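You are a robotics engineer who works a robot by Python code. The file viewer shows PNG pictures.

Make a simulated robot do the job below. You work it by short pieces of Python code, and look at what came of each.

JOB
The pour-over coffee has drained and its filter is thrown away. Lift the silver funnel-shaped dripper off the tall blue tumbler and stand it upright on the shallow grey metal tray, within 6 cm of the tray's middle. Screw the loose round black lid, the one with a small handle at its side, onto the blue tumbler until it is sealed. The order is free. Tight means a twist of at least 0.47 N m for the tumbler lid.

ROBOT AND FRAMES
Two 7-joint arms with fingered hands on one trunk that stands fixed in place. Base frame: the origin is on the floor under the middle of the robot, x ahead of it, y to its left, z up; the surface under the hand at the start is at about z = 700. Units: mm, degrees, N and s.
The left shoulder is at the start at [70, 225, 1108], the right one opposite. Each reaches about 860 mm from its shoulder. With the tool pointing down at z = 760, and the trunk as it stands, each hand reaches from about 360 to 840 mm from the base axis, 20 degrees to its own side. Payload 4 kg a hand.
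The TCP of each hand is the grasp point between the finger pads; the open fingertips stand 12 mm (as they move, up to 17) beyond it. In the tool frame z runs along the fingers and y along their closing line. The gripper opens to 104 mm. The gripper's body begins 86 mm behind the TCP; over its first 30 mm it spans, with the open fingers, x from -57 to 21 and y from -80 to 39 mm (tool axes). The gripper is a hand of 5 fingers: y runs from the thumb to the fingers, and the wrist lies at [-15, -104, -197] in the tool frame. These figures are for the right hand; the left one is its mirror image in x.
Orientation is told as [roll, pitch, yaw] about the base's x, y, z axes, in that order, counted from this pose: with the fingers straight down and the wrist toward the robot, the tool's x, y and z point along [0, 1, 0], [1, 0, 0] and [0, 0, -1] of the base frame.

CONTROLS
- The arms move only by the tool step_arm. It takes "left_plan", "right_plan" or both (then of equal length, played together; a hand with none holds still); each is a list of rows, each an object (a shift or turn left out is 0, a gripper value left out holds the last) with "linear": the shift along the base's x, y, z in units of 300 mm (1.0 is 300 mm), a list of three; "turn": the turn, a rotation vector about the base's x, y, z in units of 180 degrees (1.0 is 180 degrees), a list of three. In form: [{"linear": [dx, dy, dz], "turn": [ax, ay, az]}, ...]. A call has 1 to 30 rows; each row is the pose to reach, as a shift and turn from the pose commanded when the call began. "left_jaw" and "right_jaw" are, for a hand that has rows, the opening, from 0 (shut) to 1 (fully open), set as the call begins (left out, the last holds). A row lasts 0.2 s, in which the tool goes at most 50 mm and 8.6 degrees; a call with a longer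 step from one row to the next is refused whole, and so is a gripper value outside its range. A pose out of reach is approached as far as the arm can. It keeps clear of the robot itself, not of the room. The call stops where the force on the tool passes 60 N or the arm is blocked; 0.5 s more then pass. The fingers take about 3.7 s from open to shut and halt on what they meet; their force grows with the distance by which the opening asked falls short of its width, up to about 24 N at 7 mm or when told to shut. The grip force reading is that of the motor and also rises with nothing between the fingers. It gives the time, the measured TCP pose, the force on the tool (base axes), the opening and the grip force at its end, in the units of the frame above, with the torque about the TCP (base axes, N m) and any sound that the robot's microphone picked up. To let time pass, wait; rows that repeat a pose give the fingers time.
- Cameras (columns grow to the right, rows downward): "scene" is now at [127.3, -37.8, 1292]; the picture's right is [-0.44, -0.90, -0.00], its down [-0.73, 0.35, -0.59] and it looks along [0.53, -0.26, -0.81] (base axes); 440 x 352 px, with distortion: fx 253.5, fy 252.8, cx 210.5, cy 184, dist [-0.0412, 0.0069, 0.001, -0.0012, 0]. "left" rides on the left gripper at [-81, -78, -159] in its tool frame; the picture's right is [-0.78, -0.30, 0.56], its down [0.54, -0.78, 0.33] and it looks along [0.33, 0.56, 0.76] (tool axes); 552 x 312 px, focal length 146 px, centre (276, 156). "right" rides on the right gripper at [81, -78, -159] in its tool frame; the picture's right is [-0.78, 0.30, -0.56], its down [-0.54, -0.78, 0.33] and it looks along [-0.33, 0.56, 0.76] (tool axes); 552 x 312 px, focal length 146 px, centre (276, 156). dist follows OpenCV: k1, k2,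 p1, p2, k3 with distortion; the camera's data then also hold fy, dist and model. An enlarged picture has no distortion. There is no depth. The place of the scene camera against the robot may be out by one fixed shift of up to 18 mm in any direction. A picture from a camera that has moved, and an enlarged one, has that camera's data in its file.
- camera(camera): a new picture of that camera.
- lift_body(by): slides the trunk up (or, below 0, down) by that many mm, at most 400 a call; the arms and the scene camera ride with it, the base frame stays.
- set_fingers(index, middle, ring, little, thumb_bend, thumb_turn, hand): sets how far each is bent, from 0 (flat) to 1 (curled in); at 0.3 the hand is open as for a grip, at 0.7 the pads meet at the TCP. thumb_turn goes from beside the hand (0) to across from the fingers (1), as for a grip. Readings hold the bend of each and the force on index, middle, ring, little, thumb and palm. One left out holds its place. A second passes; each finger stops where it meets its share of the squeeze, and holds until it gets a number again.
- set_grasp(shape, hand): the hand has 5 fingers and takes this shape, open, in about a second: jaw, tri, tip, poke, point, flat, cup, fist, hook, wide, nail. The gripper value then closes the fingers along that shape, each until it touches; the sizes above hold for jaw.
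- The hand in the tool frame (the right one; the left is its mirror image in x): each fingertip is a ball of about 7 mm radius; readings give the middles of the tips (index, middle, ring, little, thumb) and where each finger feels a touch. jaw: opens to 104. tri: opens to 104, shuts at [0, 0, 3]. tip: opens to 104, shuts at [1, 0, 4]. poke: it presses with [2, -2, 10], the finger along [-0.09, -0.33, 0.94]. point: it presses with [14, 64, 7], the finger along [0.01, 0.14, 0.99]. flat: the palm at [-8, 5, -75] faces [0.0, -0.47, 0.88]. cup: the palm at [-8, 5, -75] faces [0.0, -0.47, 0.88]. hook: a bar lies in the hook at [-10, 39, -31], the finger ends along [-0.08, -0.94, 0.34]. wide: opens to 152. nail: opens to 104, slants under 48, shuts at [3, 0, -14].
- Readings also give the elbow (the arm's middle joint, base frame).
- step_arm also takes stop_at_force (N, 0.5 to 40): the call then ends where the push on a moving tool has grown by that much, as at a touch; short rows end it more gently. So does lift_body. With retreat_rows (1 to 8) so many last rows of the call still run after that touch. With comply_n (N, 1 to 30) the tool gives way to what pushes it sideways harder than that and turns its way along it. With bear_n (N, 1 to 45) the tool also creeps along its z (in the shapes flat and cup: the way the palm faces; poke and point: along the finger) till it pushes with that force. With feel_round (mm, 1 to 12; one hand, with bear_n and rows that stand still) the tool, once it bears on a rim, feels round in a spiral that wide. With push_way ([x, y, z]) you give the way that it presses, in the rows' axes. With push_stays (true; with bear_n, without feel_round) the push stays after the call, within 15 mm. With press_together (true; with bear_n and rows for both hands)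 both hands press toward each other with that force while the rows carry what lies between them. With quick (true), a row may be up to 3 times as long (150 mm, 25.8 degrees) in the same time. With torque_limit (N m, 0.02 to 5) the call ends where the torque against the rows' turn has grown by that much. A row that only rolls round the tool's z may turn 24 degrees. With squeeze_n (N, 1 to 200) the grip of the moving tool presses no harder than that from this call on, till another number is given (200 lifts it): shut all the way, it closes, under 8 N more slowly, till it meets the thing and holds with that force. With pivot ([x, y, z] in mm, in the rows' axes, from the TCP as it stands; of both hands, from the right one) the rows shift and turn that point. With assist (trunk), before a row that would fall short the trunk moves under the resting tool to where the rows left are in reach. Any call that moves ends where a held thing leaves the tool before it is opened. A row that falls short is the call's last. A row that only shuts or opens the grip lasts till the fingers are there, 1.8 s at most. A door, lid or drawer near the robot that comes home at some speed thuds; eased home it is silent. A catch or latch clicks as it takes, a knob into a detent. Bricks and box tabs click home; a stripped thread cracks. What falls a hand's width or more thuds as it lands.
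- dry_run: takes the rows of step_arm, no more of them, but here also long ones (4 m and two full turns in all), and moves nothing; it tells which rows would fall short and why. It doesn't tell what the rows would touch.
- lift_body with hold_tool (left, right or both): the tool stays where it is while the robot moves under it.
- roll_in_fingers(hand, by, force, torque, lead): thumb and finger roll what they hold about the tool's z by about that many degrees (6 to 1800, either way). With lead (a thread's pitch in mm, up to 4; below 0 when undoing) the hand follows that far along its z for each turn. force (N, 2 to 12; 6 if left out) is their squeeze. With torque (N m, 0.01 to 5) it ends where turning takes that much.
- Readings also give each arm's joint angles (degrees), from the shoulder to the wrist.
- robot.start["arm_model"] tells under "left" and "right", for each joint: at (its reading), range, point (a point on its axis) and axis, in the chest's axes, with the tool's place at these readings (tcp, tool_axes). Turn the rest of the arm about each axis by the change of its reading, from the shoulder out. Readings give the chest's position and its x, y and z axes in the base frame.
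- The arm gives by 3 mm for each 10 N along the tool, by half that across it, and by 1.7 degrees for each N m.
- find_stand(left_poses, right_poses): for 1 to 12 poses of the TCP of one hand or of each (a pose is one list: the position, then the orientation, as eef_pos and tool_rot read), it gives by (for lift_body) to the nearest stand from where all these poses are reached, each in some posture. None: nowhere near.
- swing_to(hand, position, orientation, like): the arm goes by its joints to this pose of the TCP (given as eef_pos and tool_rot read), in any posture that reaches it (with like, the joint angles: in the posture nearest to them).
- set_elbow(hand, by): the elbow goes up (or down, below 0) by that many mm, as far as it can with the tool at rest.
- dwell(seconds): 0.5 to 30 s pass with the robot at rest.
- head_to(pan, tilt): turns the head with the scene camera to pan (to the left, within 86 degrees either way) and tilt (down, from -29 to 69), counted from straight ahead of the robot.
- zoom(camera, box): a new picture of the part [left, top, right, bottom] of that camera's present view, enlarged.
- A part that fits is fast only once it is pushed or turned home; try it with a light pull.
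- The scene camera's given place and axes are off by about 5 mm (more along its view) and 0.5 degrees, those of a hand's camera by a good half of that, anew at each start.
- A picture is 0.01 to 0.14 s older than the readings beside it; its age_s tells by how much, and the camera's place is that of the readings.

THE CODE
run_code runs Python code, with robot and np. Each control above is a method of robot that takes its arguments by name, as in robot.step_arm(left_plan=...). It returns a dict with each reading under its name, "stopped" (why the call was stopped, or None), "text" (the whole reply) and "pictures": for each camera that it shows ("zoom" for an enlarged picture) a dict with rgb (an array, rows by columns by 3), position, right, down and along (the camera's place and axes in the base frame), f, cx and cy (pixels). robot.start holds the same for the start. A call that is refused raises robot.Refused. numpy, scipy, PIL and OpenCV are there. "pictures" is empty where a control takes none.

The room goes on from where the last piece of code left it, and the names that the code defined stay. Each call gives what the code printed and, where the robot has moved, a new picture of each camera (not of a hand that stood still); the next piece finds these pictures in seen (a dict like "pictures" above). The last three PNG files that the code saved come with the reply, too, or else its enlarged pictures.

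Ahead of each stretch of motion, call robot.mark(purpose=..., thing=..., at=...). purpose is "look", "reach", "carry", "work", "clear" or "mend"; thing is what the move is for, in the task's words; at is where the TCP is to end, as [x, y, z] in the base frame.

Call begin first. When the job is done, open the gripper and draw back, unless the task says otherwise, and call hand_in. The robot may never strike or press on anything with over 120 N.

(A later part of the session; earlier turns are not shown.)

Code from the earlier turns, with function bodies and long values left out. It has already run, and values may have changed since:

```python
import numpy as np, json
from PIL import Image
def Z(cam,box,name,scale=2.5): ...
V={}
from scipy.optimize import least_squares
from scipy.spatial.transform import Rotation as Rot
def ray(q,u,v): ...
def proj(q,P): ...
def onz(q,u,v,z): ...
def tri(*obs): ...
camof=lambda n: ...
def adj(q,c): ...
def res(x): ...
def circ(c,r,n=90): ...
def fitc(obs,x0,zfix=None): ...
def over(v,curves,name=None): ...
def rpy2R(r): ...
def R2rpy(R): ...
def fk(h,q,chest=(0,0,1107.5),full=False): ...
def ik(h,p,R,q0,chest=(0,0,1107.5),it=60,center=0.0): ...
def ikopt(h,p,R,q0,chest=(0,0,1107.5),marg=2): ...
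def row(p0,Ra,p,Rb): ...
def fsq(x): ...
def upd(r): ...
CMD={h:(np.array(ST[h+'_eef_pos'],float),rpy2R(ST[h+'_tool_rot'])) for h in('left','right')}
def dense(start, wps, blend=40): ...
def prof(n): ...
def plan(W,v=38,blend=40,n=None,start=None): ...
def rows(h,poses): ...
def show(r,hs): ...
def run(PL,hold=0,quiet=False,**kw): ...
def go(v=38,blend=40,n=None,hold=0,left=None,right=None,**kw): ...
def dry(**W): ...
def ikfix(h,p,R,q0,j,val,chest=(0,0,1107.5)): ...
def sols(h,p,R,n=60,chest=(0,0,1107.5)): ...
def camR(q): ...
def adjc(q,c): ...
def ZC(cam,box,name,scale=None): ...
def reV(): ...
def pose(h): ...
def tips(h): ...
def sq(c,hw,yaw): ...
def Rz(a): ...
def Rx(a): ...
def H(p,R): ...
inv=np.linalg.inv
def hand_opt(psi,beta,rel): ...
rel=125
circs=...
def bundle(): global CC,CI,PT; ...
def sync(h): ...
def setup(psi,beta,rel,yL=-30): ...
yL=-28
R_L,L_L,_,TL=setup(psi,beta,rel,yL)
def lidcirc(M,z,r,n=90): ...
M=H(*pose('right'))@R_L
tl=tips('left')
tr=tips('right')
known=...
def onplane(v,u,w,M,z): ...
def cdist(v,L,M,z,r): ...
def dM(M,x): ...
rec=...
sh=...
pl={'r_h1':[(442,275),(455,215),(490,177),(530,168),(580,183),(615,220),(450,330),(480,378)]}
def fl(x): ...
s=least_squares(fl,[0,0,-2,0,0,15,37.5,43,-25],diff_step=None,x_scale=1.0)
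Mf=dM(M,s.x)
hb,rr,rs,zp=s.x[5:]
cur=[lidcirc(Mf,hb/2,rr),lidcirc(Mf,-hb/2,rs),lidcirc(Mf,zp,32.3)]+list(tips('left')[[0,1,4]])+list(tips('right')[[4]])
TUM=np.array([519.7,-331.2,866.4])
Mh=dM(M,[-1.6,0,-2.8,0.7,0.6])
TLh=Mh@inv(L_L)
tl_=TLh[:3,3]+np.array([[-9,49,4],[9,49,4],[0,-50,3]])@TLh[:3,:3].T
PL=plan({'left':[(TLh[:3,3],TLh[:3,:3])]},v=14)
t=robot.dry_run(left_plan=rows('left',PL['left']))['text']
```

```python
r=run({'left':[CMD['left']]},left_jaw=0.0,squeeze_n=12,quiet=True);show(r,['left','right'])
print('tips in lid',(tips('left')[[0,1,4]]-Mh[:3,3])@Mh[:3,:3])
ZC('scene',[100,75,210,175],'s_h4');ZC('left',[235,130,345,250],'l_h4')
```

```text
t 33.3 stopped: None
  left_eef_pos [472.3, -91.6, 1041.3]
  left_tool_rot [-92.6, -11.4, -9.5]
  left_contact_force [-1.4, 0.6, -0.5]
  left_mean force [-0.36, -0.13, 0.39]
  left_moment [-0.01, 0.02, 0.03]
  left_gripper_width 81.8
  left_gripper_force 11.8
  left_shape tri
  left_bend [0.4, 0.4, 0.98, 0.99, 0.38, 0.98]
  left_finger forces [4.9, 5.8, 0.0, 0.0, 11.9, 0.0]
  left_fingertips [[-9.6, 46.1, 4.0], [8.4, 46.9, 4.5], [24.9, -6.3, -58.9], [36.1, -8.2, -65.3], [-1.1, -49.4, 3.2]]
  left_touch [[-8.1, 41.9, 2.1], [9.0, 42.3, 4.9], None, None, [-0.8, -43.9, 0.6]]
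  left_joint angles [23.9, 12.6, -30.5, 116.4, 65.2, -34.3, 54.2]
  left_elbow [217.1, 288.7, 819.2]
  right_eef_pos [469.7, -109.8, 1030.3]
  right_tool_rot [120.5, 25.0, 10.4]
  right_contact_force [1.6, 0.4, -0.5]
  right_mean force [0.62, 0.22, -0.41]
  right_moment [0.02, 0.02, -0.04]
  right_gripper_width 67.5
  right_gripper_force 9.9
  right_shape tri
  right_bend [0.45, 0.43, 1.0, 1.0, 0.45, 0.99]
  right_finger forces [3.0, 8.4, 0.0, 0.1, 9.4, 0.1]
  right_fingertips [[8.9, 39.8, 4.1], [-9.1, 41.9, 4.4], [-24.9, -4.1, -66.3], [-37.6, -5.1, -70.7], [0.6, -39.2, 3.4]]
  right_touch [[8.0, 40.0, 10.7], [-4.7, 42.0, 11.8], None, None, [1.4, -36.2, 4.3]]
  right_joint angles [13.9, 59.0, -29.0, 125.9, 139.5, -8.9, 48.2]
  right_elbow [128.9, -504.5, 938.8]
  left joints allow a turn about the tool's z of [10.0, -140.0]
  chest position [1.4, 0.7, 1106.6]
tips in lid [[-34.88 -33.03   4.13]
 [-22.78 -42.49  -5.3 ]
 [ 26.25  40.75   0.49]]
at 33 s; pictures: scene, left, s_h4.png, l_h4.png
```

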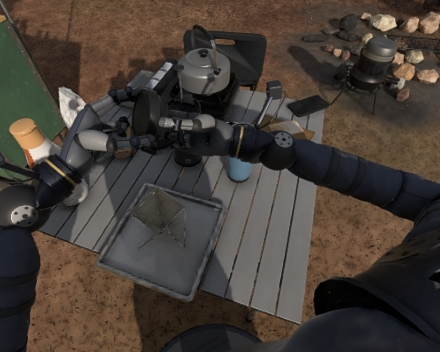

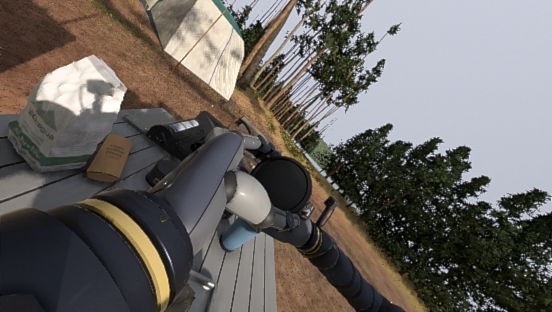

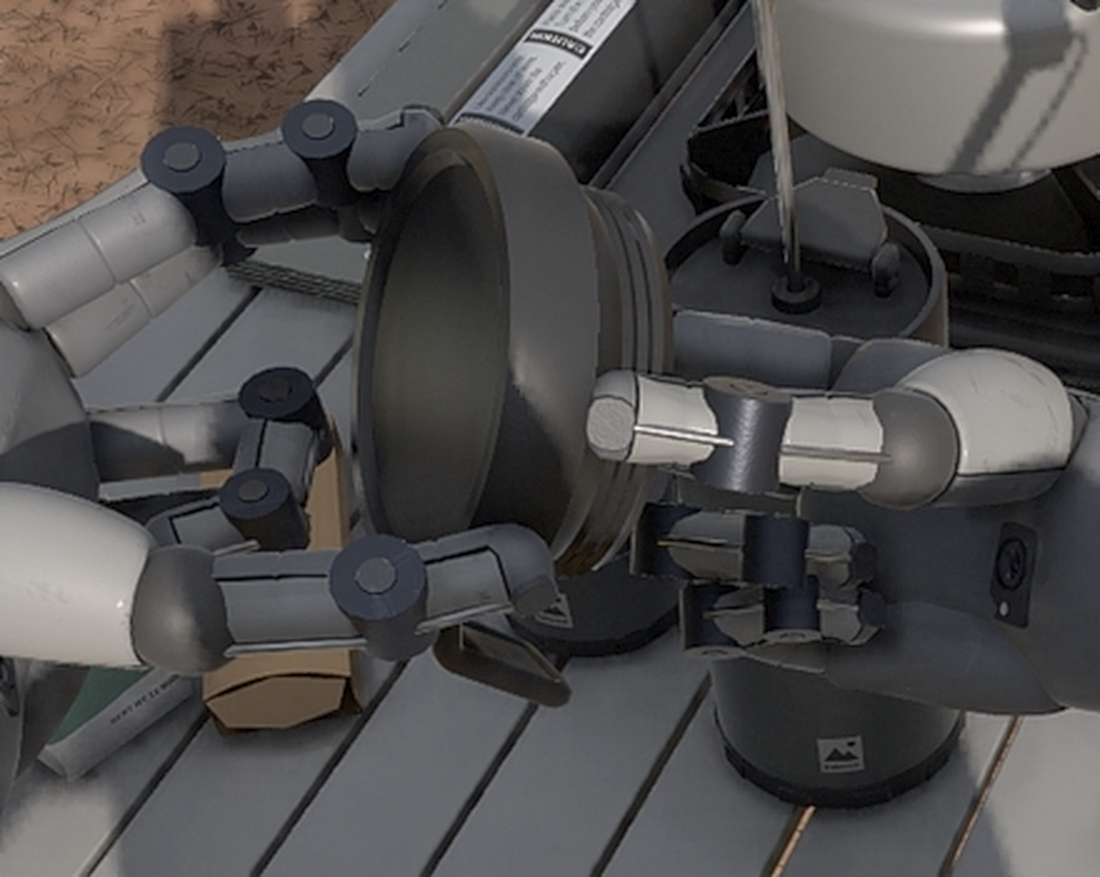

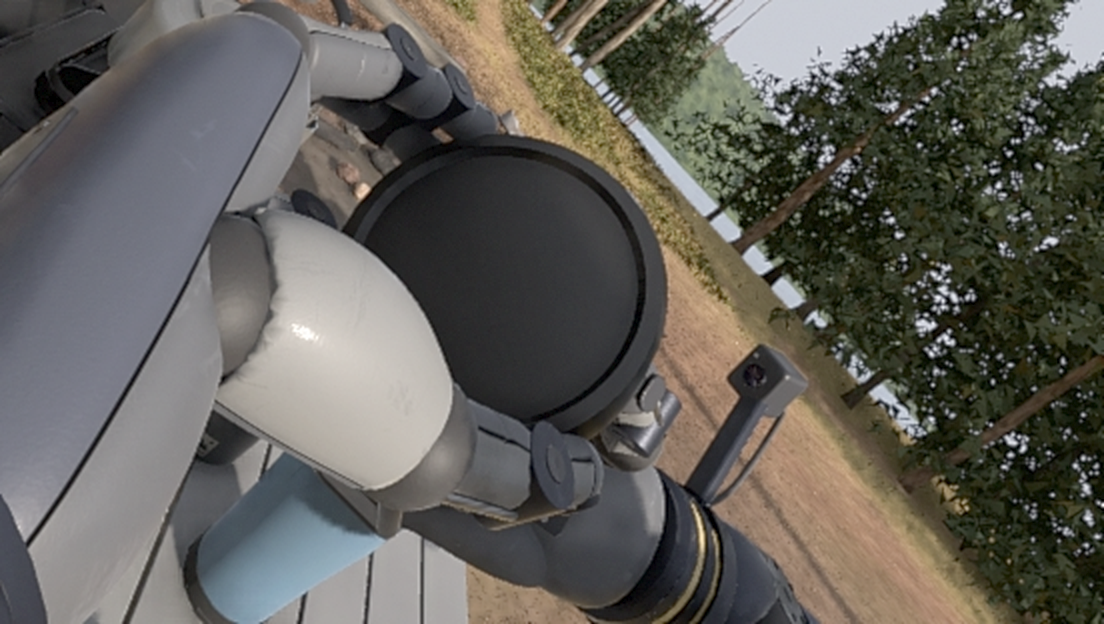

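```python
def sil(v,u,w):
    o,d=ray(v,u,w);t=((TUM[:2]-o[:2])@d[:2])/(d[:2]@d[:2]);p=o+t*d;return round(p[2]),round(float(np.linalg.norm(p[:2]-TUM[:2])),1)
print([sil('s_tum',*p) for p in[(658,310),(645,380),(626,455),(605,520),(580,585),(560,640)]])
print([sil('s_tum',*p) for p in[(296,290),(293,380),(295,470),(300,540),(303,600),(303,670)]])
Lh=inv(H(*pose('left')))@Mh; Lh[1,3]-=0.0;print(Lh)
sync('left');sync('right')
hold=(np.r_[TUM[:2],788],rpy2R([-70,0,12]))
back=CMD['right'][0]-70*CMD['right'][1][:,2]
def okrows(t): 
    return t.split('\n')[0][:200]+(' | '+t.split('\n')[1][:200] if 'short' in t.split('\n')[1] else '')
for Y0 in(50,145):
    Rr=[(back,CMD['right'][1]),([470,-330,1010],[70,12,30]),([490,-460,960],[0,0,50]),([490,-460,960],[0,0,50]),(TUM+[0,0,70],[0,0,Y0]),(TUM+[0,0,15],[0,0,Y0])]
    Lr=[CMD['left'],CMD['left'],(TUM+[0,0,15],[-30,0,-28]),(hold[0]-80*hold[1][:,2],hold[1]),hold,hold]
    ys=list(range(Y0-15,-160,-15))
    Rr+=[(TUM+[0,0,15],[0,0,y]) for y in ys];Lr+=[hold]*len(ys)
    print(Y0,dict(zip(range(7,40),ys)));print(okrows(dry(right=Rr,left=Lr)))
```

```text
[(861, 41.9), (838, 42.4), (812, 41.7), (788, 40.0), (762, 37.1), (739, 34.8)]
[(854, 42.5), (824, 41.7), (792, 39.6), (765, 37.0), (741, 34.9), (711, 33.3)]
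[[ 0.71 -0.5  -0.5   0.79]
 [-0.57 -0.82  0.   -0.97]
 [-0.41  0.29 -0.87  2.73]
 [ 0.    0.    0.    1.  ]]
50 {7: 35, 8: 20, 9: 5, 10: -10, 11: -25, 12: -40, 13: -55, 14: -70, 15: -85, 16: -100, 17: -115, 18: -130, 19: -145}
every row is in reach
145 {7: 130, 8: 115, 9: 100, 10: 85, 11: 70, 12: 55, 13: 40, 14: 25, 15: 10, 16: -5, 17: -20, 18: -35, 19: -50, 20: -65, 21: -80, 22: -95, 23: -110, 24: -125, 25: -140, 26: -155}
right hand would fall short: row 26 (row 26: joint 3, 7 at its end (1 is at the shoulder); short by 3.0 mm and 7.0 degrees; another posture of the arm reaches the last pose; with assist the robot look
at 33 s; pictures: scene
```

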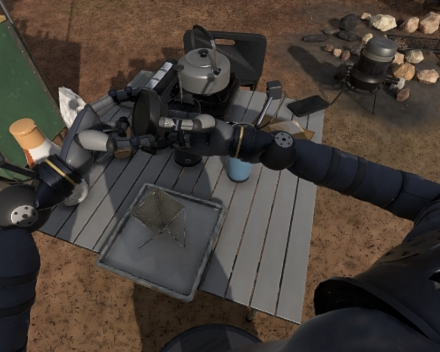

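```python
Lh[1,3]=-0.6
def Lpose(c,az=yL+rel): T=H(c,Rz(az))@inv(Lh); return (T[:3,3],T[:3,:3])
hov=Lpose(TUM+[0,0,37]);print(hov[0],R2rpy(hov[1]))
back=CMD['right'][0]-80*CMD['right'][1][:,2]
PR=plan({'right':[(back,CMD['right'][1]),([470,-350,1005],[62,12,35]),([490,-490,945],[0,0,60])]},v=42,blend=45)['right']
n=len(PR)
PLf=plan({'left':[([490,-190,1000],[-58,-5,-20]),(hov[0]+[-2,8,38],hov[1]),hov]},n=n-4,blend=40)['left']
PLf=[CMD['left']]*5+PLf;PR=PR+[PR[-1]]
print(n,[round(np.linalg.norm(a[0]-b[0])) for a,b in zip(PR,PLf)])
t=robot.dry_run(right_plan=rows('right',PR),left_plan=rows('left',PLf))['text'];print(t)
if t.startswith('every'):
    robot.mark(purpose='clear',thing='round black lid',at=back.tolist())
    r=run({'right':[CMD['right']]},right_jaw=0.9,quiet=True);print(r['right_gripper_width'],r['right_finger forces'],r['left_finger forces'],r['stopped'])
    if max(r['right_finger forces'])<0.5 and r['right_gripper_width']>82 and r['left_finger forces'][4]>8:
        robot.mark(purpose='carry',thing='round black lid',at=Lpose(TUM+[0,0,12])[0].tolist())
        r=run({'left':PLf,'right':PR},hold=2,right_jaw=1.0)
        ZC('scene',[205,85,290,160],'s_p1');ZC('left',[235,130,345,250],'l_p1')
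        p=V['r_h1']; q=dict(r['pictures']['right']);c=proj(q,TUM+[0,0,15])[0];print(c)
        ZC('right',[c[0]-60,c[1]-45,c[0]+60,c[1]+45],'r_p1')
```

```text
[ 520.55 -330.88  906.16] [-29.97  -0.05 -27.99]
24 [32, 57, 93, 114, 130, 142, 151, 156, 160, 165, 170, 176, 181, 185, 186, 183, 180, 176, 172, 168, 165, 163, 164, 166, 167]
every row is in reach
left fingertips at the last pose, as now bent (base frame): [[555.0, -361.0, 906.0], [563.0, -347.0, 897.0], [536.0, -282.0, 944.0], [542.0, -271.0, 944.0], [475.0, -310.0, 903.0]]
right fingertips at the last pose, as now bent (base frame): [[502.0, -450.0, 941.0], [518.0, -457.0, 941.0], [509.0, -505.0, 1011.0], [519.0, -512.0, 1016.0], [470.0, -524.0, 942.0]]
94.5 [0.0, 0.1, 0.0, 0.1, 0.0, 0.1] [5.2, 6.3, 0.0, 0.0, 11.5, 0.0] None
t 40.2 stopped: None
  left_eef_pos [518.6, -331.1, 906.8]
  left_tool_rot [-29.8, 0.0, -28.0]
  left_contact_force [-0.3, 0.3, -0.2]
  left_mean force [0.11, -0.01, 0.26]
  left_moment [0.0, -0.02, 0.03]
  left_gripper_width 81.8
  left_gripper_force 11.8
  left_shape tri
  left_bend [0.4, 0.4, 1.0, 1.0, 0.38, 0.99]
  left_finger forces [5.2, 6.3, 0.0, 0.1, 11.4, 0.0]
  left_fingertips [[-9.6, 46.1, 4.0], [9.0, 47.4, 4.3], [25.8, -4.0, -65.9], [37.4, -4.9, -71.1], [0.5, -49.0, 3.2]]
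  left_touch [[-8.4, 41.9, 2.1], [9.2, 42.0, 4.0], None, None, [0.7, -43.6, 0.3]]
  left_joint angles [82.1, -16.7, -86.0, 58.4, 67.2, -46.8, 61.9]
  left_elbow [377.5, 111.4, 1063.9]
  right_eef_pos [489.6, -487.2, 943.0]
  right_tool_rot [0.0, 0.2, 60.1]
  right_contact_force [-0.2, 0.1, -0.5]
  right_mean force [-0.2, -0.2, -0.17]
  right_moment [-0.02, 0.0, 0.01]
  right_gripper_width 101.9
  right_gripper_force 0.1
  right_shape tri
  right_bend [0.31, 0.3, 0.95, 0.96, 0.33, 0.97]
  right_finger forces [0.0, 0.0, 0.1, 0.1, 0.1, 0.0]
  right_fingertips [[8.6, 58.0, 3.0], [-9.2, 59.5, 4.4], [-24.4, -7.5, -55.6], [-35.5, -8.9, -62.0], [-0.2, -59.6, 2.1]]
  right_joint angles [43.6, 70.7, -19.5, 76.9, 102.9, -93.7, -59.3]
  right_elbow [161.9, -533.1, 1035.2]
  left joints allow a turn about the tool's z of [50.0, -10.0]
  right joints allow a turn about the tool's z of [240.0, -110.0]
  chest position [1.3, -0.0, 1106.5]
Traceback (most recent call last):
  File "code33", line 19, in <module>
    p=V['r_h1']; q=dict(r['pictures']['right']);c=proj(q,TUM+[0,0,15])[0];print(c)
                        ~~~~~~~~~~~~~^^^^^^^^^
KeyError: 'right'
at 40 s; pictures: scene, right, left, s_p1.png, l_p1.png
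```

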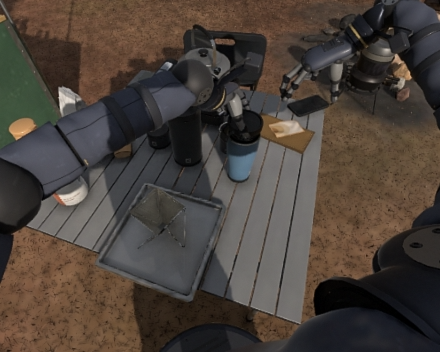

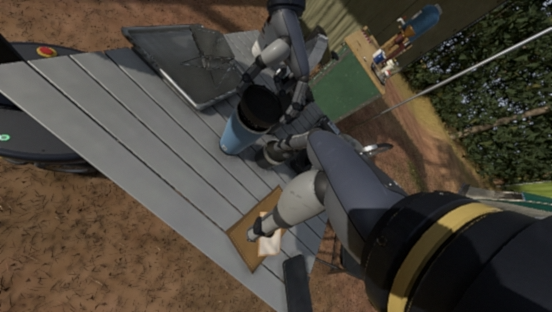

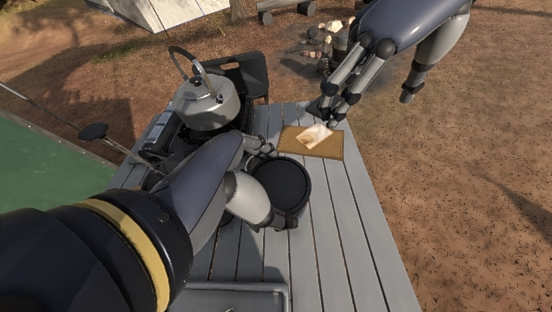

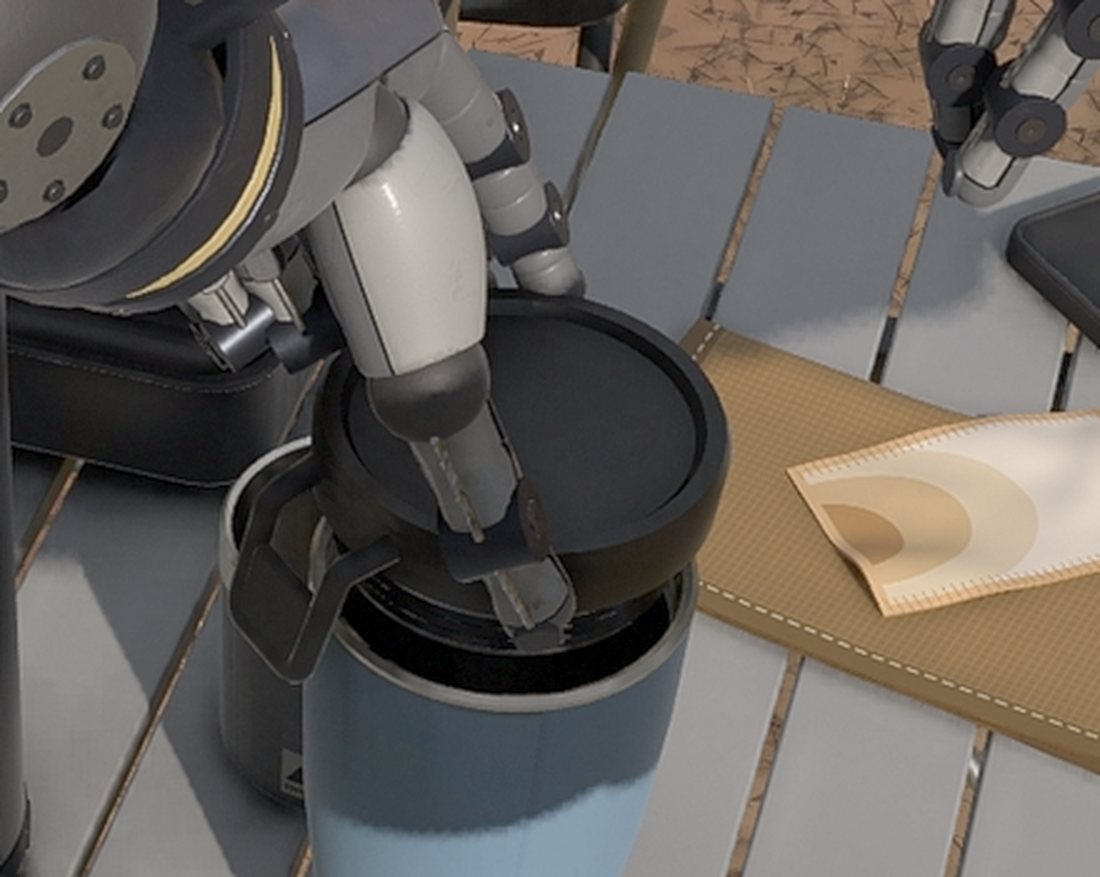

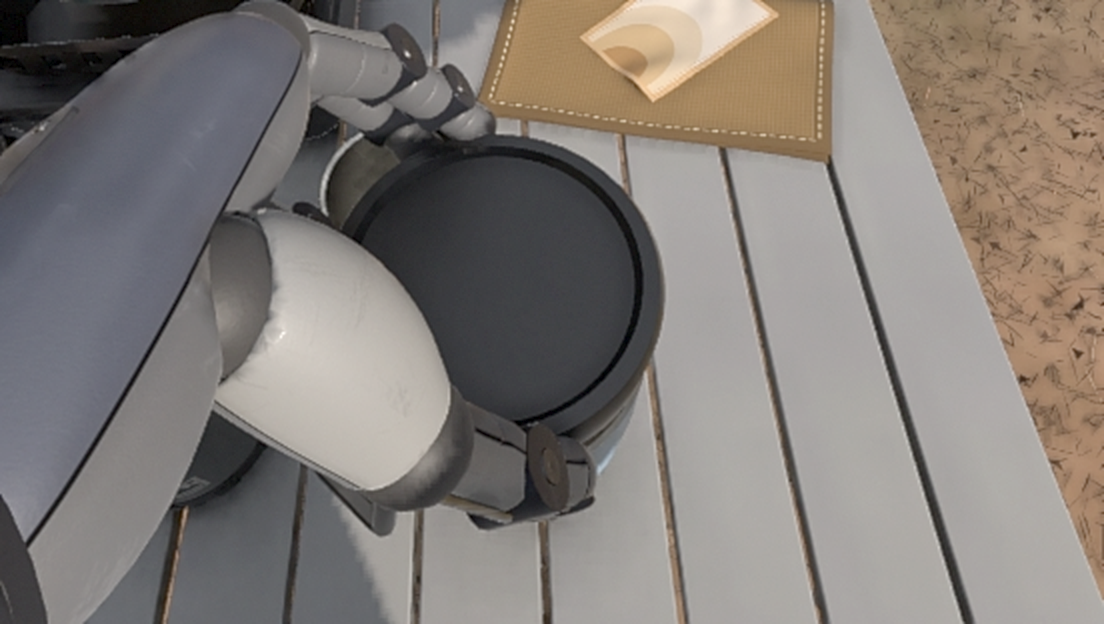

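```python
ZC('right',[215,78,300,140],'r_p1')
def bright(v,g=0.7): V[v]['rgb']=((V[v]['rgb']/255.)**g*255).astype(np.uint8)
bright('r_p1');bright('s_p1',0.8)
M=H(*pose('left'))@Lh;print(M)
def lidcur(M): return [lidcirc(M,hb/2,rr),lidcirc(M,-hb/2,rs),lidcirc(M,-26,35.5),circ(TUM,38.8)]
Image.fromarray(V['r_p1']['rgb']).save('r_p1b.png')
for v in('s_p1','r_p1'): over(v,lidcur(M))
```

```text
[[  -0.12   -0.99   -0.    517.75]
 [   0.99   -0.12   -0.   -331.41]
 [   0.     -0.      1.    904.04]
 [   0.      0.      0.      1.  ]]
at 40 s; pictures: r_p1b.png, o_s_p1.png, o_r_p1.png
```

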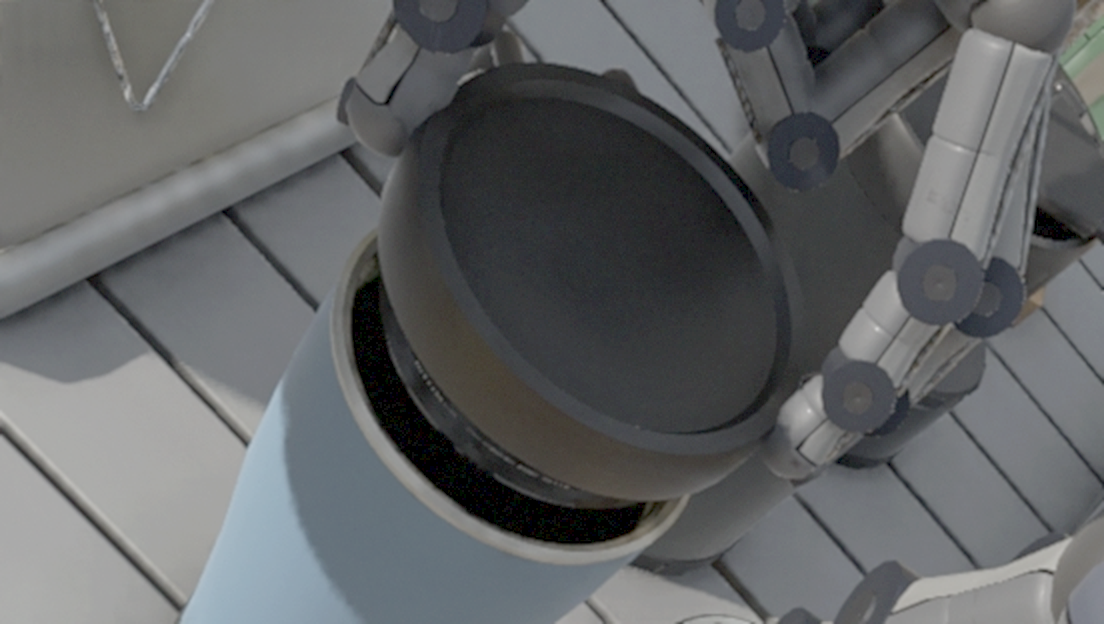

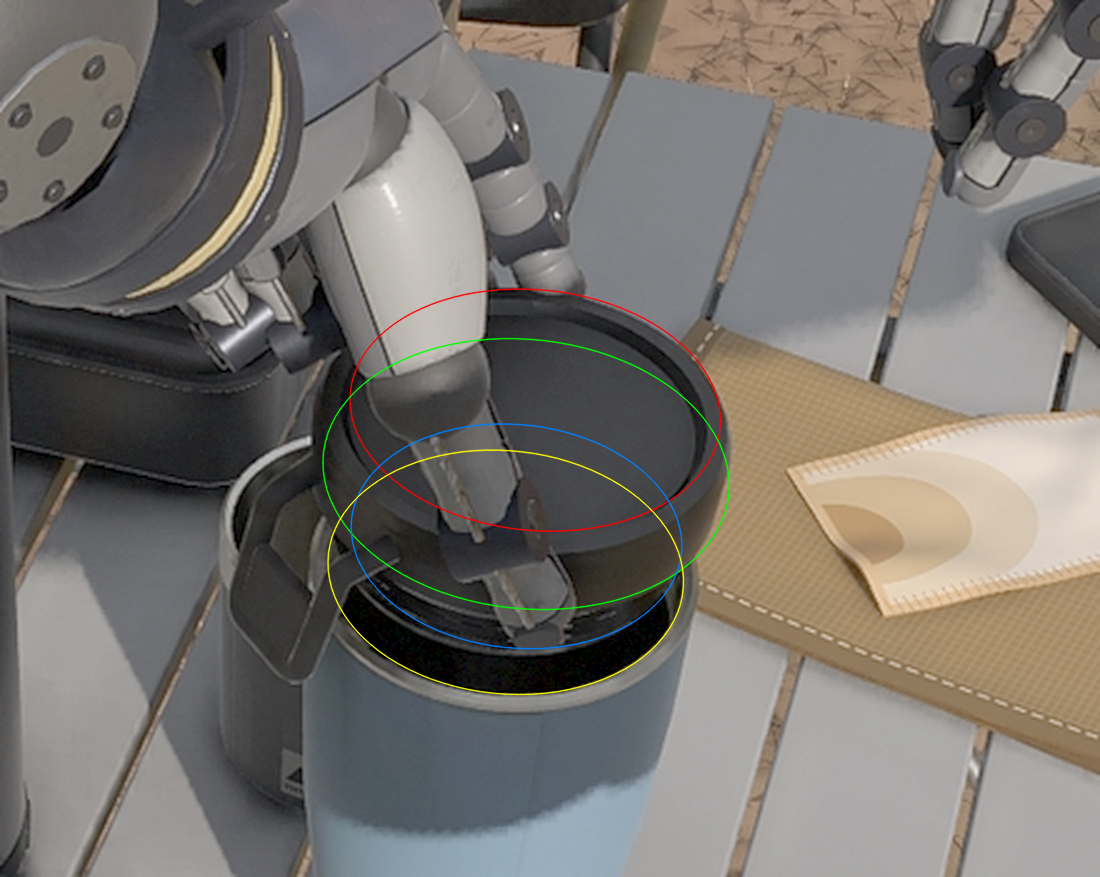

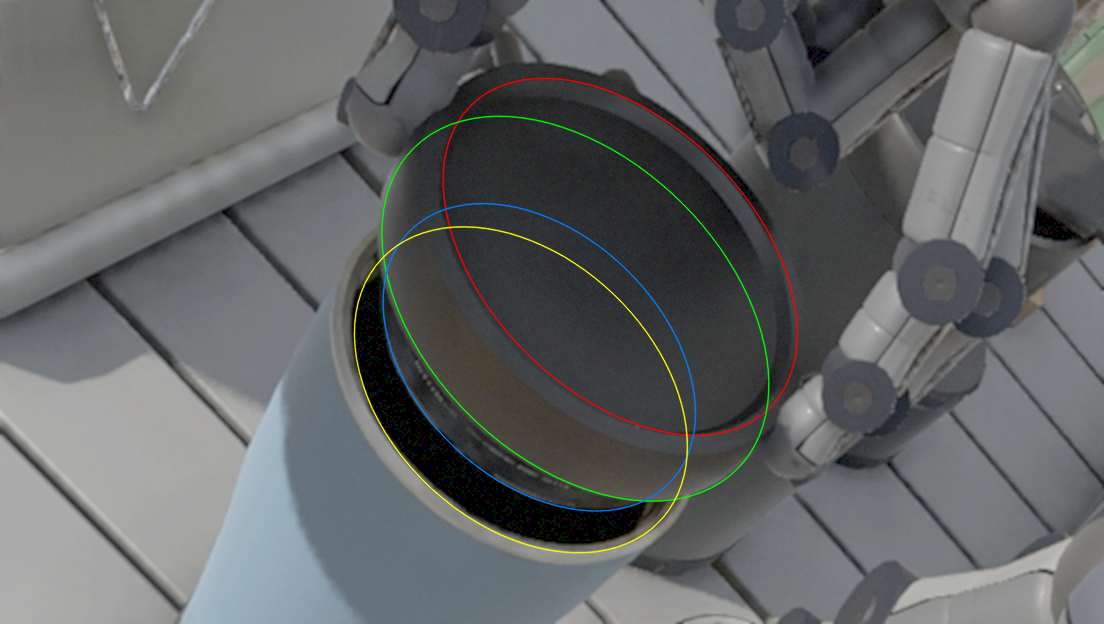

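```python
rec={'s_p1':[(510,304),(590,314),(660,352),(700,405),(707,440),(690,480),(640,518),(580,532),(344,420),(365,470),(410,508)],
'r_p1':[(440,175),(455,118),(500,85),(560,80),(640,108),(720,175),(775,260),(790,335),(770,400),(725,430),(670,433),(600,411),(520,349),(460,262)],
'l_p1':[(357,238),(400,183),(460,151),(520,146),(590,175),(635,235),(643,290),(620,360),(575,405),(530,422)]}
sh={'s_p1':[(590,610),(650,592),(700,555),(420,592)],'r_p1':[(380,250),(400,325),(450,400),(520,460),(600,495),(660,501),(720,483)]}
def fl(x):
    Mx=dM(M,x);r=[]
    for v,L in rec.items(): r+=cdist(v,L,Mx,x[5]/2,x[6])
    for v,L in sh.items(): r+=cdist(v,L,Mx,-x[5]/2,x[7])
    return r
s=least_squares(fl,[0,0,-1,0,0,16,37.5,43]);print(s.x,np.abs(s.fun).max());Mf=dM(M,s.x);print(Mf, 'plug end',(Mf@[0,0,-25,1])[:3])
ob=dict(circs['rim'][0]);ob['s_p1']=[(345,620),(400,668),(470,691),(540,694),(610,674),(660,636)];ob['r_p1']=[(351,325),(370,400),(420,472),(490,523),(570,545),(625,536)]
print(fitc(ob,[519,-331,866,38.7]))
print(fitc({k:ob[k] for k in('s_tum2','s_p1','r_p1')},[519,-331,866,38.7]))
for v in('s_p1','r_p1'): over(v,[lidcirc(Mf,s.x[5]/2,s.x[6]),lidcirc(Mf,-s.x[5]/2,s.x[7]),lidcirc(Mf,-25,35.5)])
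```

```text
[ 1.44 -0.7  -1.87  0.96 -0.69 15.76 37.89 43.48] 1.5190960827177864
[[  -0.12   -0.99    0.02  518.27]
 [   0.99   -0.12   -0.01 -329.9 ]
 [   0.01    0.02    1.    902.17]
 [   0.      0.      0.      1.  ]] plug end [ 517.84 -329.57  877.18]
(array([ 519.38, -330.94,  866.62,   38.76]), np.float64(1.1942655389919423))
(array([ 518.87, -330.12,  867.28,   38.81]), np.float64(0.744009192188237))
at 40 s; pictures: o_s_p1.png, o_r_p1.png
```

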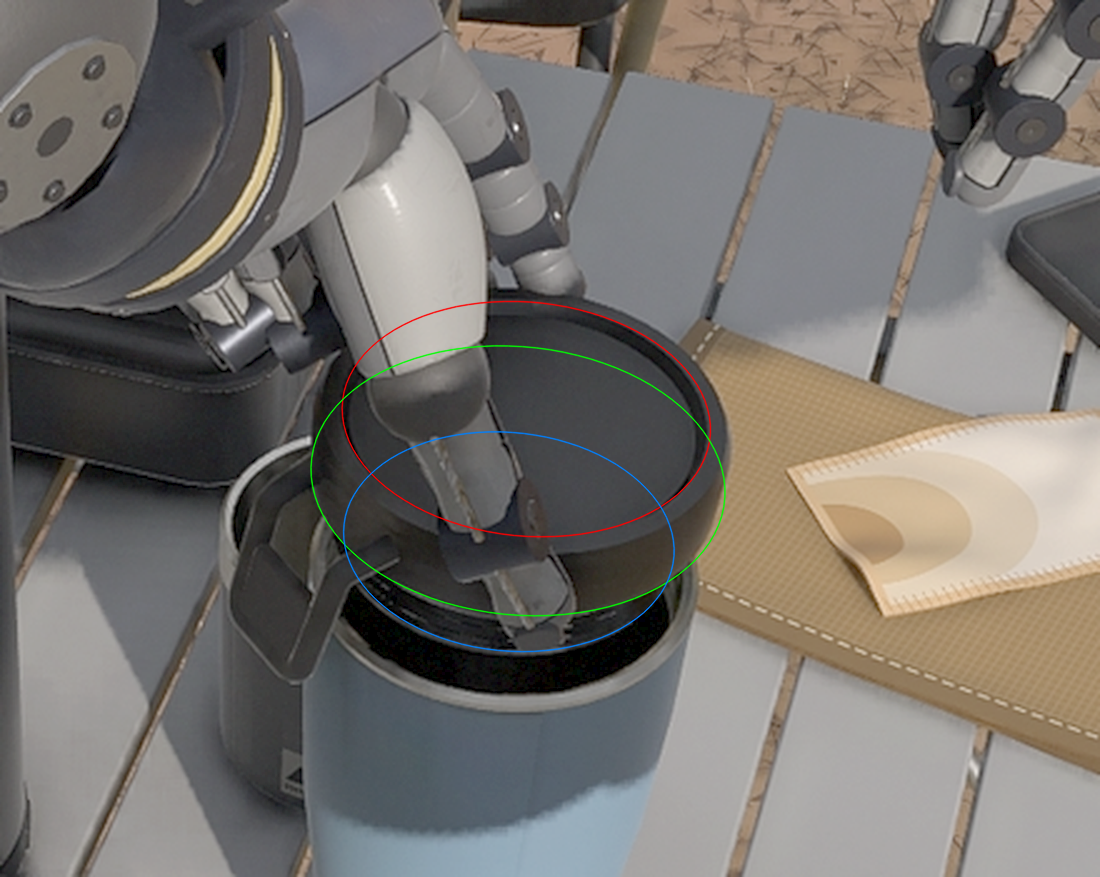

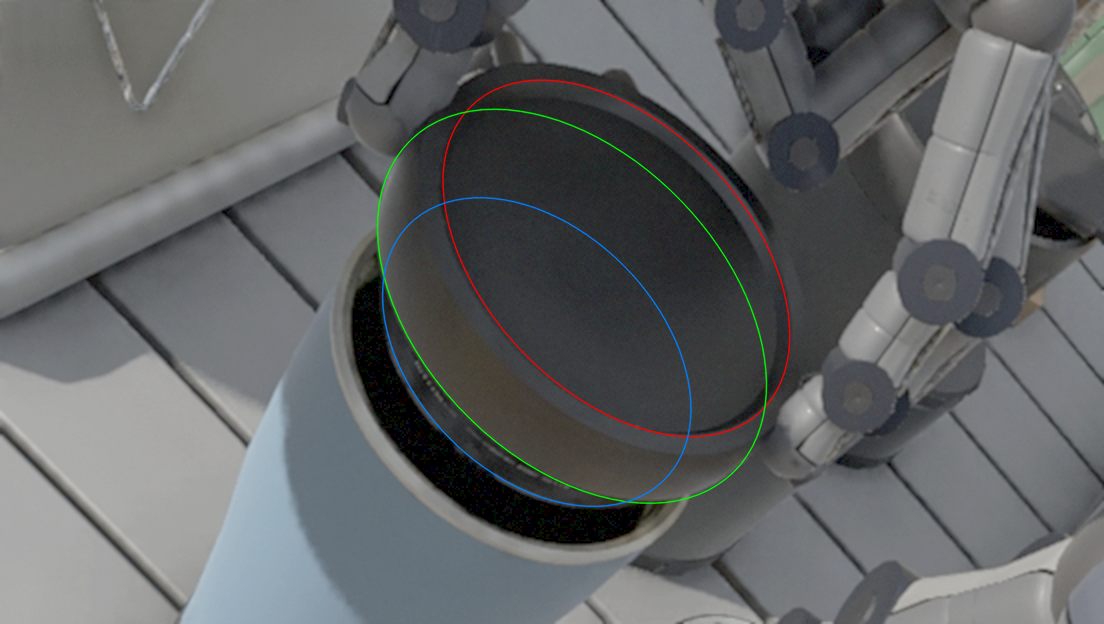

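```python
TUM=np.array([519.1,-330.5,867.0]);hb=16;rr=37.9;rs=43.2
Mf=dM(M,[1.44,-0.7,-1.87,0.7,-0.5]);Lh=inv(H(*pose('left')))@Mf;sync('left')
a=Lpose(TUM+[0,0,29]);b=Lpose(TUM+[0,0,6])
PL=plan({'left':[a,b]},v=3.2,blend=2)
print(len(PL['left']),robot.dry_run(left_plan=rows('left',PL['left']))['text'])
robot.mark(purpose='carry',thing='round black lid',at=Lpose(TUM+[0,0,12])[0].tolist())
r=run(PL,stop_at_force=4)
M=H(*pose('left'))@Lh;print(M)
ZC('right',[215,78,300,140],'r_p2');ZC('scene',[205,90,290,165],'s_p2')
```

```text
12 every row is in reach
left fingertips at the last pose, as now bent (base frame): [[556.0, -361.0, 878.0], [564.0, -348.0, 869.0], [542.0, -281.0, 921.0], [547.0, -269.0, 919.0], [477.0, -309.0, 873.0]]
t 43.0 stopped: stopped in row 11 (left hand): the force on the tool changed by as much as was asked; the commanded pose now lies on the row's line, as far along as the tool got
  left_eef_pos [520.4, -331.5, 882.2]
  left_tool_rot [-29.9, -0.9, -28.1]
  left_contact_force [0.4, -0.1, 2.0]
  left_moment [0.03, 0.0, 0.01]
  left_gripper_width 81.4
  left_gripper_force 11.5
  left_shape tri
  left_bend [0.4, 0.4, 1.0, 1.0, 0.39, 0.98]
  left_finger forces [5.6, 6.5, 0.0, 0.0, 10.9, 0.0]
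  left_fingertips [[-9.6, 46.1, 4.0], [9.2, 46.2, 4.1], [25.8, -4.0, -65.9], [37.4, -4.9, -71.1], [-1.0, -49.2, 2.7]]
  left_touch [[-8.1, 41.9, 2.0], [9.2, 42.2, 4.7], None, None, [1.3, -44.2, -0.9]]
  left_joint angles [79.4, -16.9, -87.2, 57.5, 64.5, -44.2, 62.1]
  left_elbow [376.1, 113.6, 1053.0]
  left joints allow a turn about the tool's z of [40.0, -10.0]
  chest position [1.3, 0.1, 1106.5]
  stopped in row 11 (left hand) the force on the tool changed by as much as was asked; the commanded pose now lies on the row's line, as far along as the tool got
[[  -0.12   -0.99   -0.    520.14]
 [   0.99   -0.12   -0.   -330.34]
 [   0.     -0.      1.    877.56]
 [   0.      0.      0.      1.  ]]
at 43 s; pictures: scene, left, r_p2.png, s_p2.png
```

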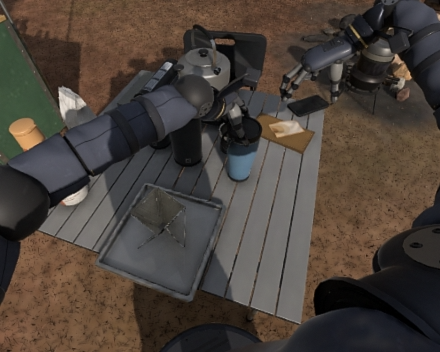

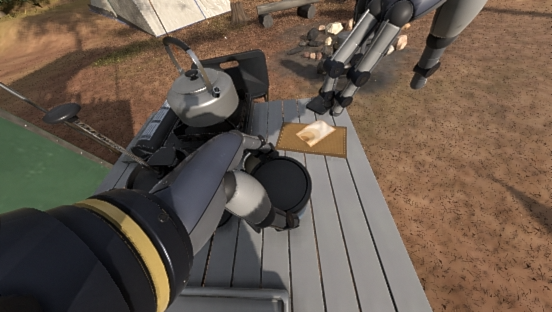

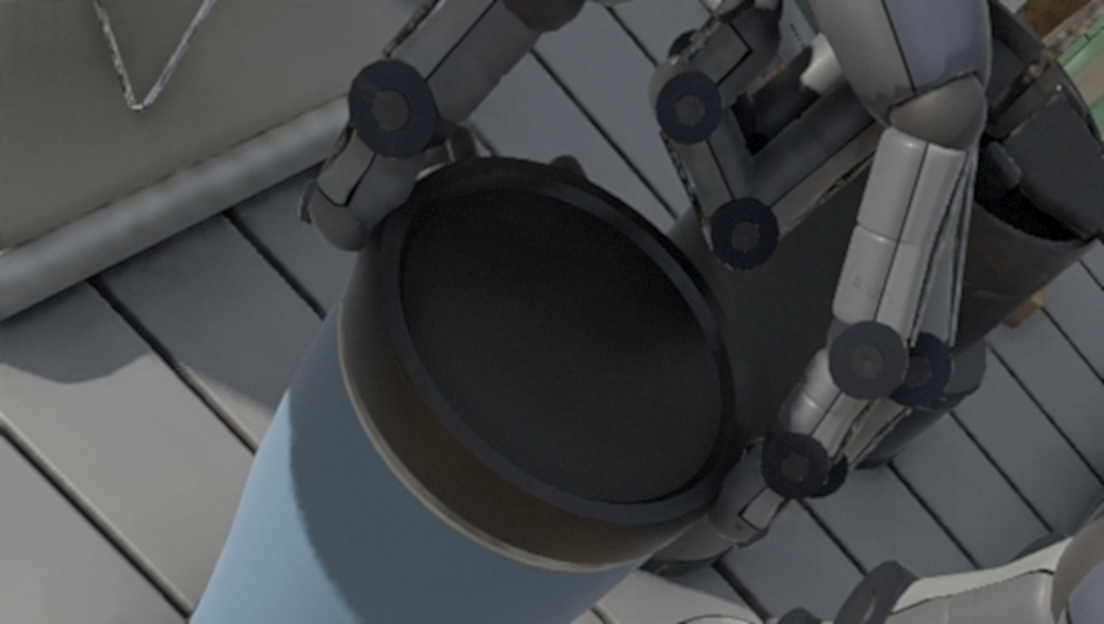

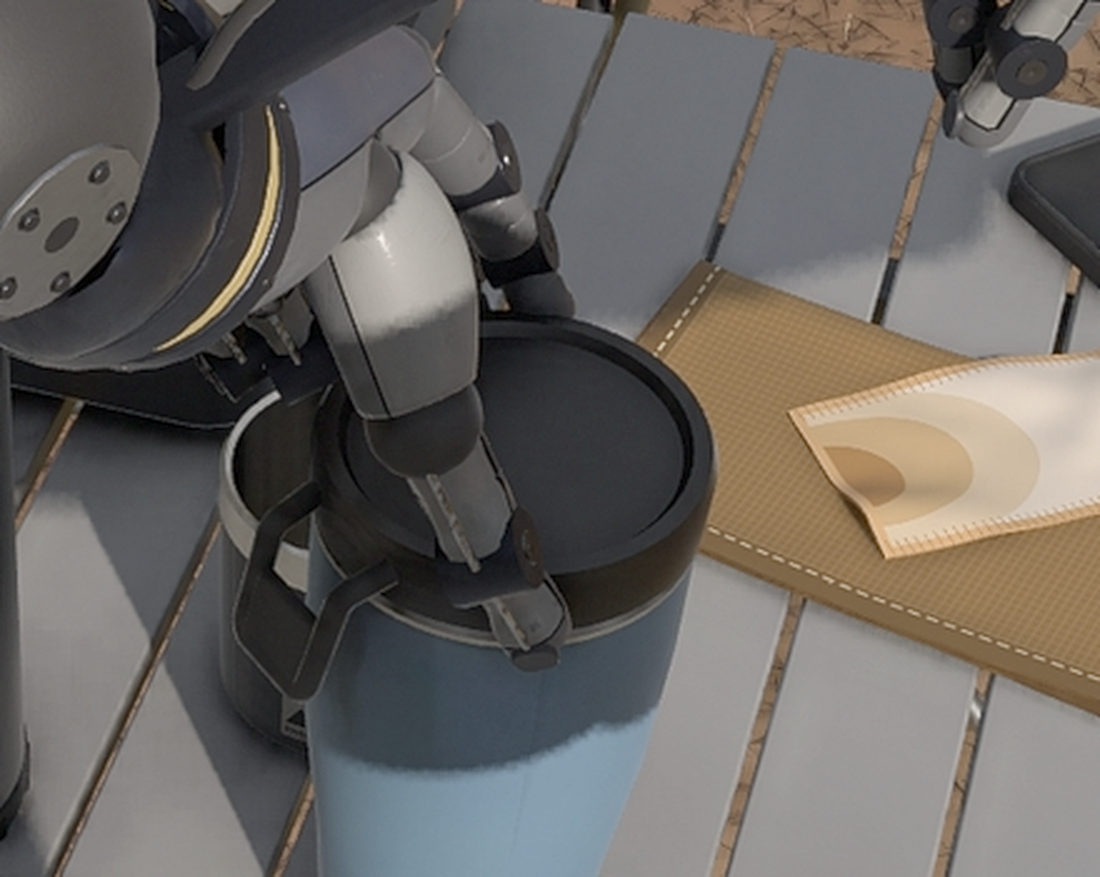

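```python
sync('left');sync('right')
dirv=lambda a:np.array([np.cos(np.radians(a)),np.sin(np.radians(a)),0])
AX=np.array([519.4,-330.6,0])
Rhold=rpy2R([-70,0,12]);hold=(AX+[0,0,783]-2*dirv(102),Rhold)
preh=(hold[0]-64*Rhold[:,2],Rhold)
WL=[(CMD['left'][0]-28*CMD['left'][1][:,2],CMD['left'][1]),(AX+66*dirv(90)+[0,0,898],rpy2R([-48,0,-6])),preh]
def spheres(h,curl=True):
    S=[]
    def chain(P,r):
        for a,b in zip(P[:-1],P[1:]):
            for u in np.linspace(0,1,4): S.append(np.r_[np.array(a)*(1-u)+np.array(b)*u])
    for x in(9,-9): chain([(x,59,4,7),(x,58,-14,9),(x,52,-36,10),(x,27,-80,12)],0)
    chain([(0,-60,2,7.5),(0,-57,-20,11),(0,-47,-50,13),(5,-35,-95,18)],0)
    if curl:
        for x,dz in((-27,0),(-41,-8)): chain([(x,25,-80,11),(x,24,-36+dz,10),(x,0,-42+dz,9),(x,-7,-58+dz,7)],0)
    chain([(-15,0,-100,28),(-15,-70,-150,38),(-15,-104,-197,34)],0);S.append(np.array([85,-84,-168,24]))
    S=np.array(S,float)
    if h=='left':S[:,0]*=-1
    return S
def clear_tum(h,p,R,haz):
    S=spheres(h);c=p+S[:,:3]@R.T
    d=np.linalg.norm(c[:,:2]-AX[:2],axis=1)-np.interp(c[:,2],[700,740,790,830,866,868],[33,35,40,42.4,42.4,43.4]);dz=c[:,2]-886
    dt=np.where((d>0)&(dz>0),np.hypot(d,dz),np.maximum(d,dz))-S[:,3]
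    Hp=np.array([AX+r_*dirv(haz)+s_*dirv(haz+90)+[0,0,z] for r_,z in((46,878),(53,878),(55,865),(58,851)) for s_ in(-12,0,12)])
    dh=(np.linalg.norm(c[:,None]-Hp[None],axis=2).min(1)-S[:,3]-3)
    return round(dt.min()),round(dh.min())
PL=plan({'left':WL},v=34,blend=30)
print([clear_tum('left',p,R,97) for p,R in PL['left']])
for Y0 in(160,175,190,205,220):
    Rr=[CMD['right'],([500,-460,945],[0,0,90]),([510,-430,945],[0,0,125]),(TUM+[0,0,50],[0,0,Y0]),(TUM+[0,0,13],[0,0,Y0])]
    Lr=WL+[hold,hold]
    ys=list(range(Y0-15,-150,-15))
    Rr+=[(TUM+[0,0,13],[0,0,y]) for y in ys];Lr+=[hold]*len(ys)
    print(Y0,len(Rr),ys[-1],okrows(dry(right=Rr,left=Lr)))
```

```text
[(8, 24), (14, 27), (15, 29), (16, 30), (19, 33), (24, 36), (28, 38), (27, 36), (28, 35), (28, 35), (29, 34), (29, 38), (30, 40)]
160 25 -140 right hand would fall short: row 24, 25 (row 24: joint 6, 7 at its end (1 is at the shoulder); short by 1.0 mm and 30.0 degrees; another posture of the arm reaches the last pose; with assist the robot
175 26 -140 right hand would fall short: row 25, 26 (row 25: joint 6, 7 at its end (1 is at the shoulder); short by 1.0 mm and 30.0 degrees; another posture of the arm reaches the last pose; with assist the robot
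190 27 -140 right hand would fall short: row 26, 27 (row 26: joint 6, 7 at its end (1 is at the shoulder); short by 1.0 mm and 30.0 degrees; another posture of the arm reaches the last pose; with assist the robot
205 28 -140 right hand would fall short: row 27, 28 (row 27: joint 6, 7 at its end (1 is at the shoulder); short by 1.0 mm and 30.0 degrees; another posture of the arm reaches the last pose; with assist the robot
220 29 -140 right hand would fall short: row 4, 5, 6, 28, 29 (row 4: joint 6, 7 at its end (1 is at the shoulder); short by 23.0 mm and 22.0 degrees; another posture of the arm reaches the last pose; with assist
at 43 s; pictures: scene
```

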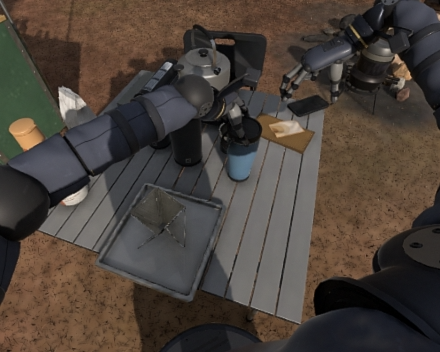

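```python
PL=plan({'left':WL,'right':[([510,-435,943],[0,0,132])]},v=38,blend=30)
t=robot.dry_run(right_plan=rows('right',PL['right']),left_plan=rows('left',PL['left']))['text'];print(len(PL['left']),t)
if t.startswith('every'):
    robot.mark(purpose='clear',thing='round black lid',at=WL[0][0].tolist())
    r=run({'left':[CMD['left']]},left_jaw=1.0,quiet=True);print(r['left_gripper_width'],r['left_finger forces'],r['stopped'])
    if max(r['left_finger forces'])<0.5 and r['left_gripper_width']>96:
        robot.mark(purpose='reach',thing='tall blue tumbler',at=hold[0].tolist())
        r=run(PL,quiet=True);print(r['stopped'])
        if r['stopped'] is None:
            r=upd(robot.set_grasp(shape='jaw',hand='left'))
        show(r,['left','right'])
        ZC('scene',[150,85,300,230],'s_q1');ZC('left',[200,90,400,270],'l_q1')
```

```text
14 every row is in reach
left fingertips at the last pose, as now bent (base frame): [[553.0, -270.0, 812.0], [552.0, -264.0, 795.0], [488.0, -205.0, 804.0], [486.0, -197.0, 794.0], [460.0, -287.0, 805.0]]
right fingertips at the last pose, as now bent (base frame): [[465.0, -399.0, 940.0], [478.0, -387.0, 939.0], [534.0, -425.0, 999.0], [543.0, -419.0, 1005.0], [551.0, -481.0, 941.0]]
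97.5 [0.0, 0.1, 0.0, 0.1, 0.1, 0.0] None
None
t 49.6 stopped: None
  left_eef_pos [508.8, -274.4, 803.4]
  left_tool_rot [-70.1, 0.0, 12.1]
  left_contact_force [-0.4, 0.0, -0.1]
  left_moment [-0.01, 0.0, 0.01]
  left_gripper_width 99.2
  left_gripper_force 0.0
  left_shape jaw
  left_bend [0.3, 0.3, 0.37, 0.42, 0.33, 0.98]
  left_finger forces [0.1, 0.1, 0.0, 0.1, 0.0, 0.1]
  left_fingertips [[-5.6, 58.0, 3.4], [10.7, 59.5, 3.3], [27.1, 49.8, 2.0], [42.3, 48.8, -15.1], [-0.9, -60.0, 1.5]]
  left_joint angles [42.4, -2.1, -81.1, 81.3, -23.6, -42.8, 148.1]
  left_elbow [294.1, 195.1, 866.6]
  right_eef_pos [510.4, -436.0, 943.0]
  right_tool_rot [-0.1, -0.2, 132.1]
  right_contact_force [-1.3, -0.2, 0.3]
  right_moment [0.02, -0.03, -0.04]
  right_gripper_width 101.9
  right_gripper_force 0.1
  right_shape tri
  right_bend [0.31, 0.3, 0.95, 0.96, 0.33, 0.97]
  right_finger forces [0.0, 0.1, 0.0, 0.0, 0.0, 0.1]
  right_fingertips [[8.6, 58.0, 3.0], [-9.2, 59.5, 4.4], [-24.4, -7.5, -55.6], [-35.5, -8.9, -62.0], [-0.2, -59.6, 2.1]]
  right_joint angles [97.2, 53.2, -97.3, 52.3, 123.7, -115.6, -126.1]
  right_elbow [280.4, -475.7, 1131.3]
  chest position [1.4, -0.0, 1106.4]
at 50 s; pictures: scene, right, left, s_q1.png, l_q1.png
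```

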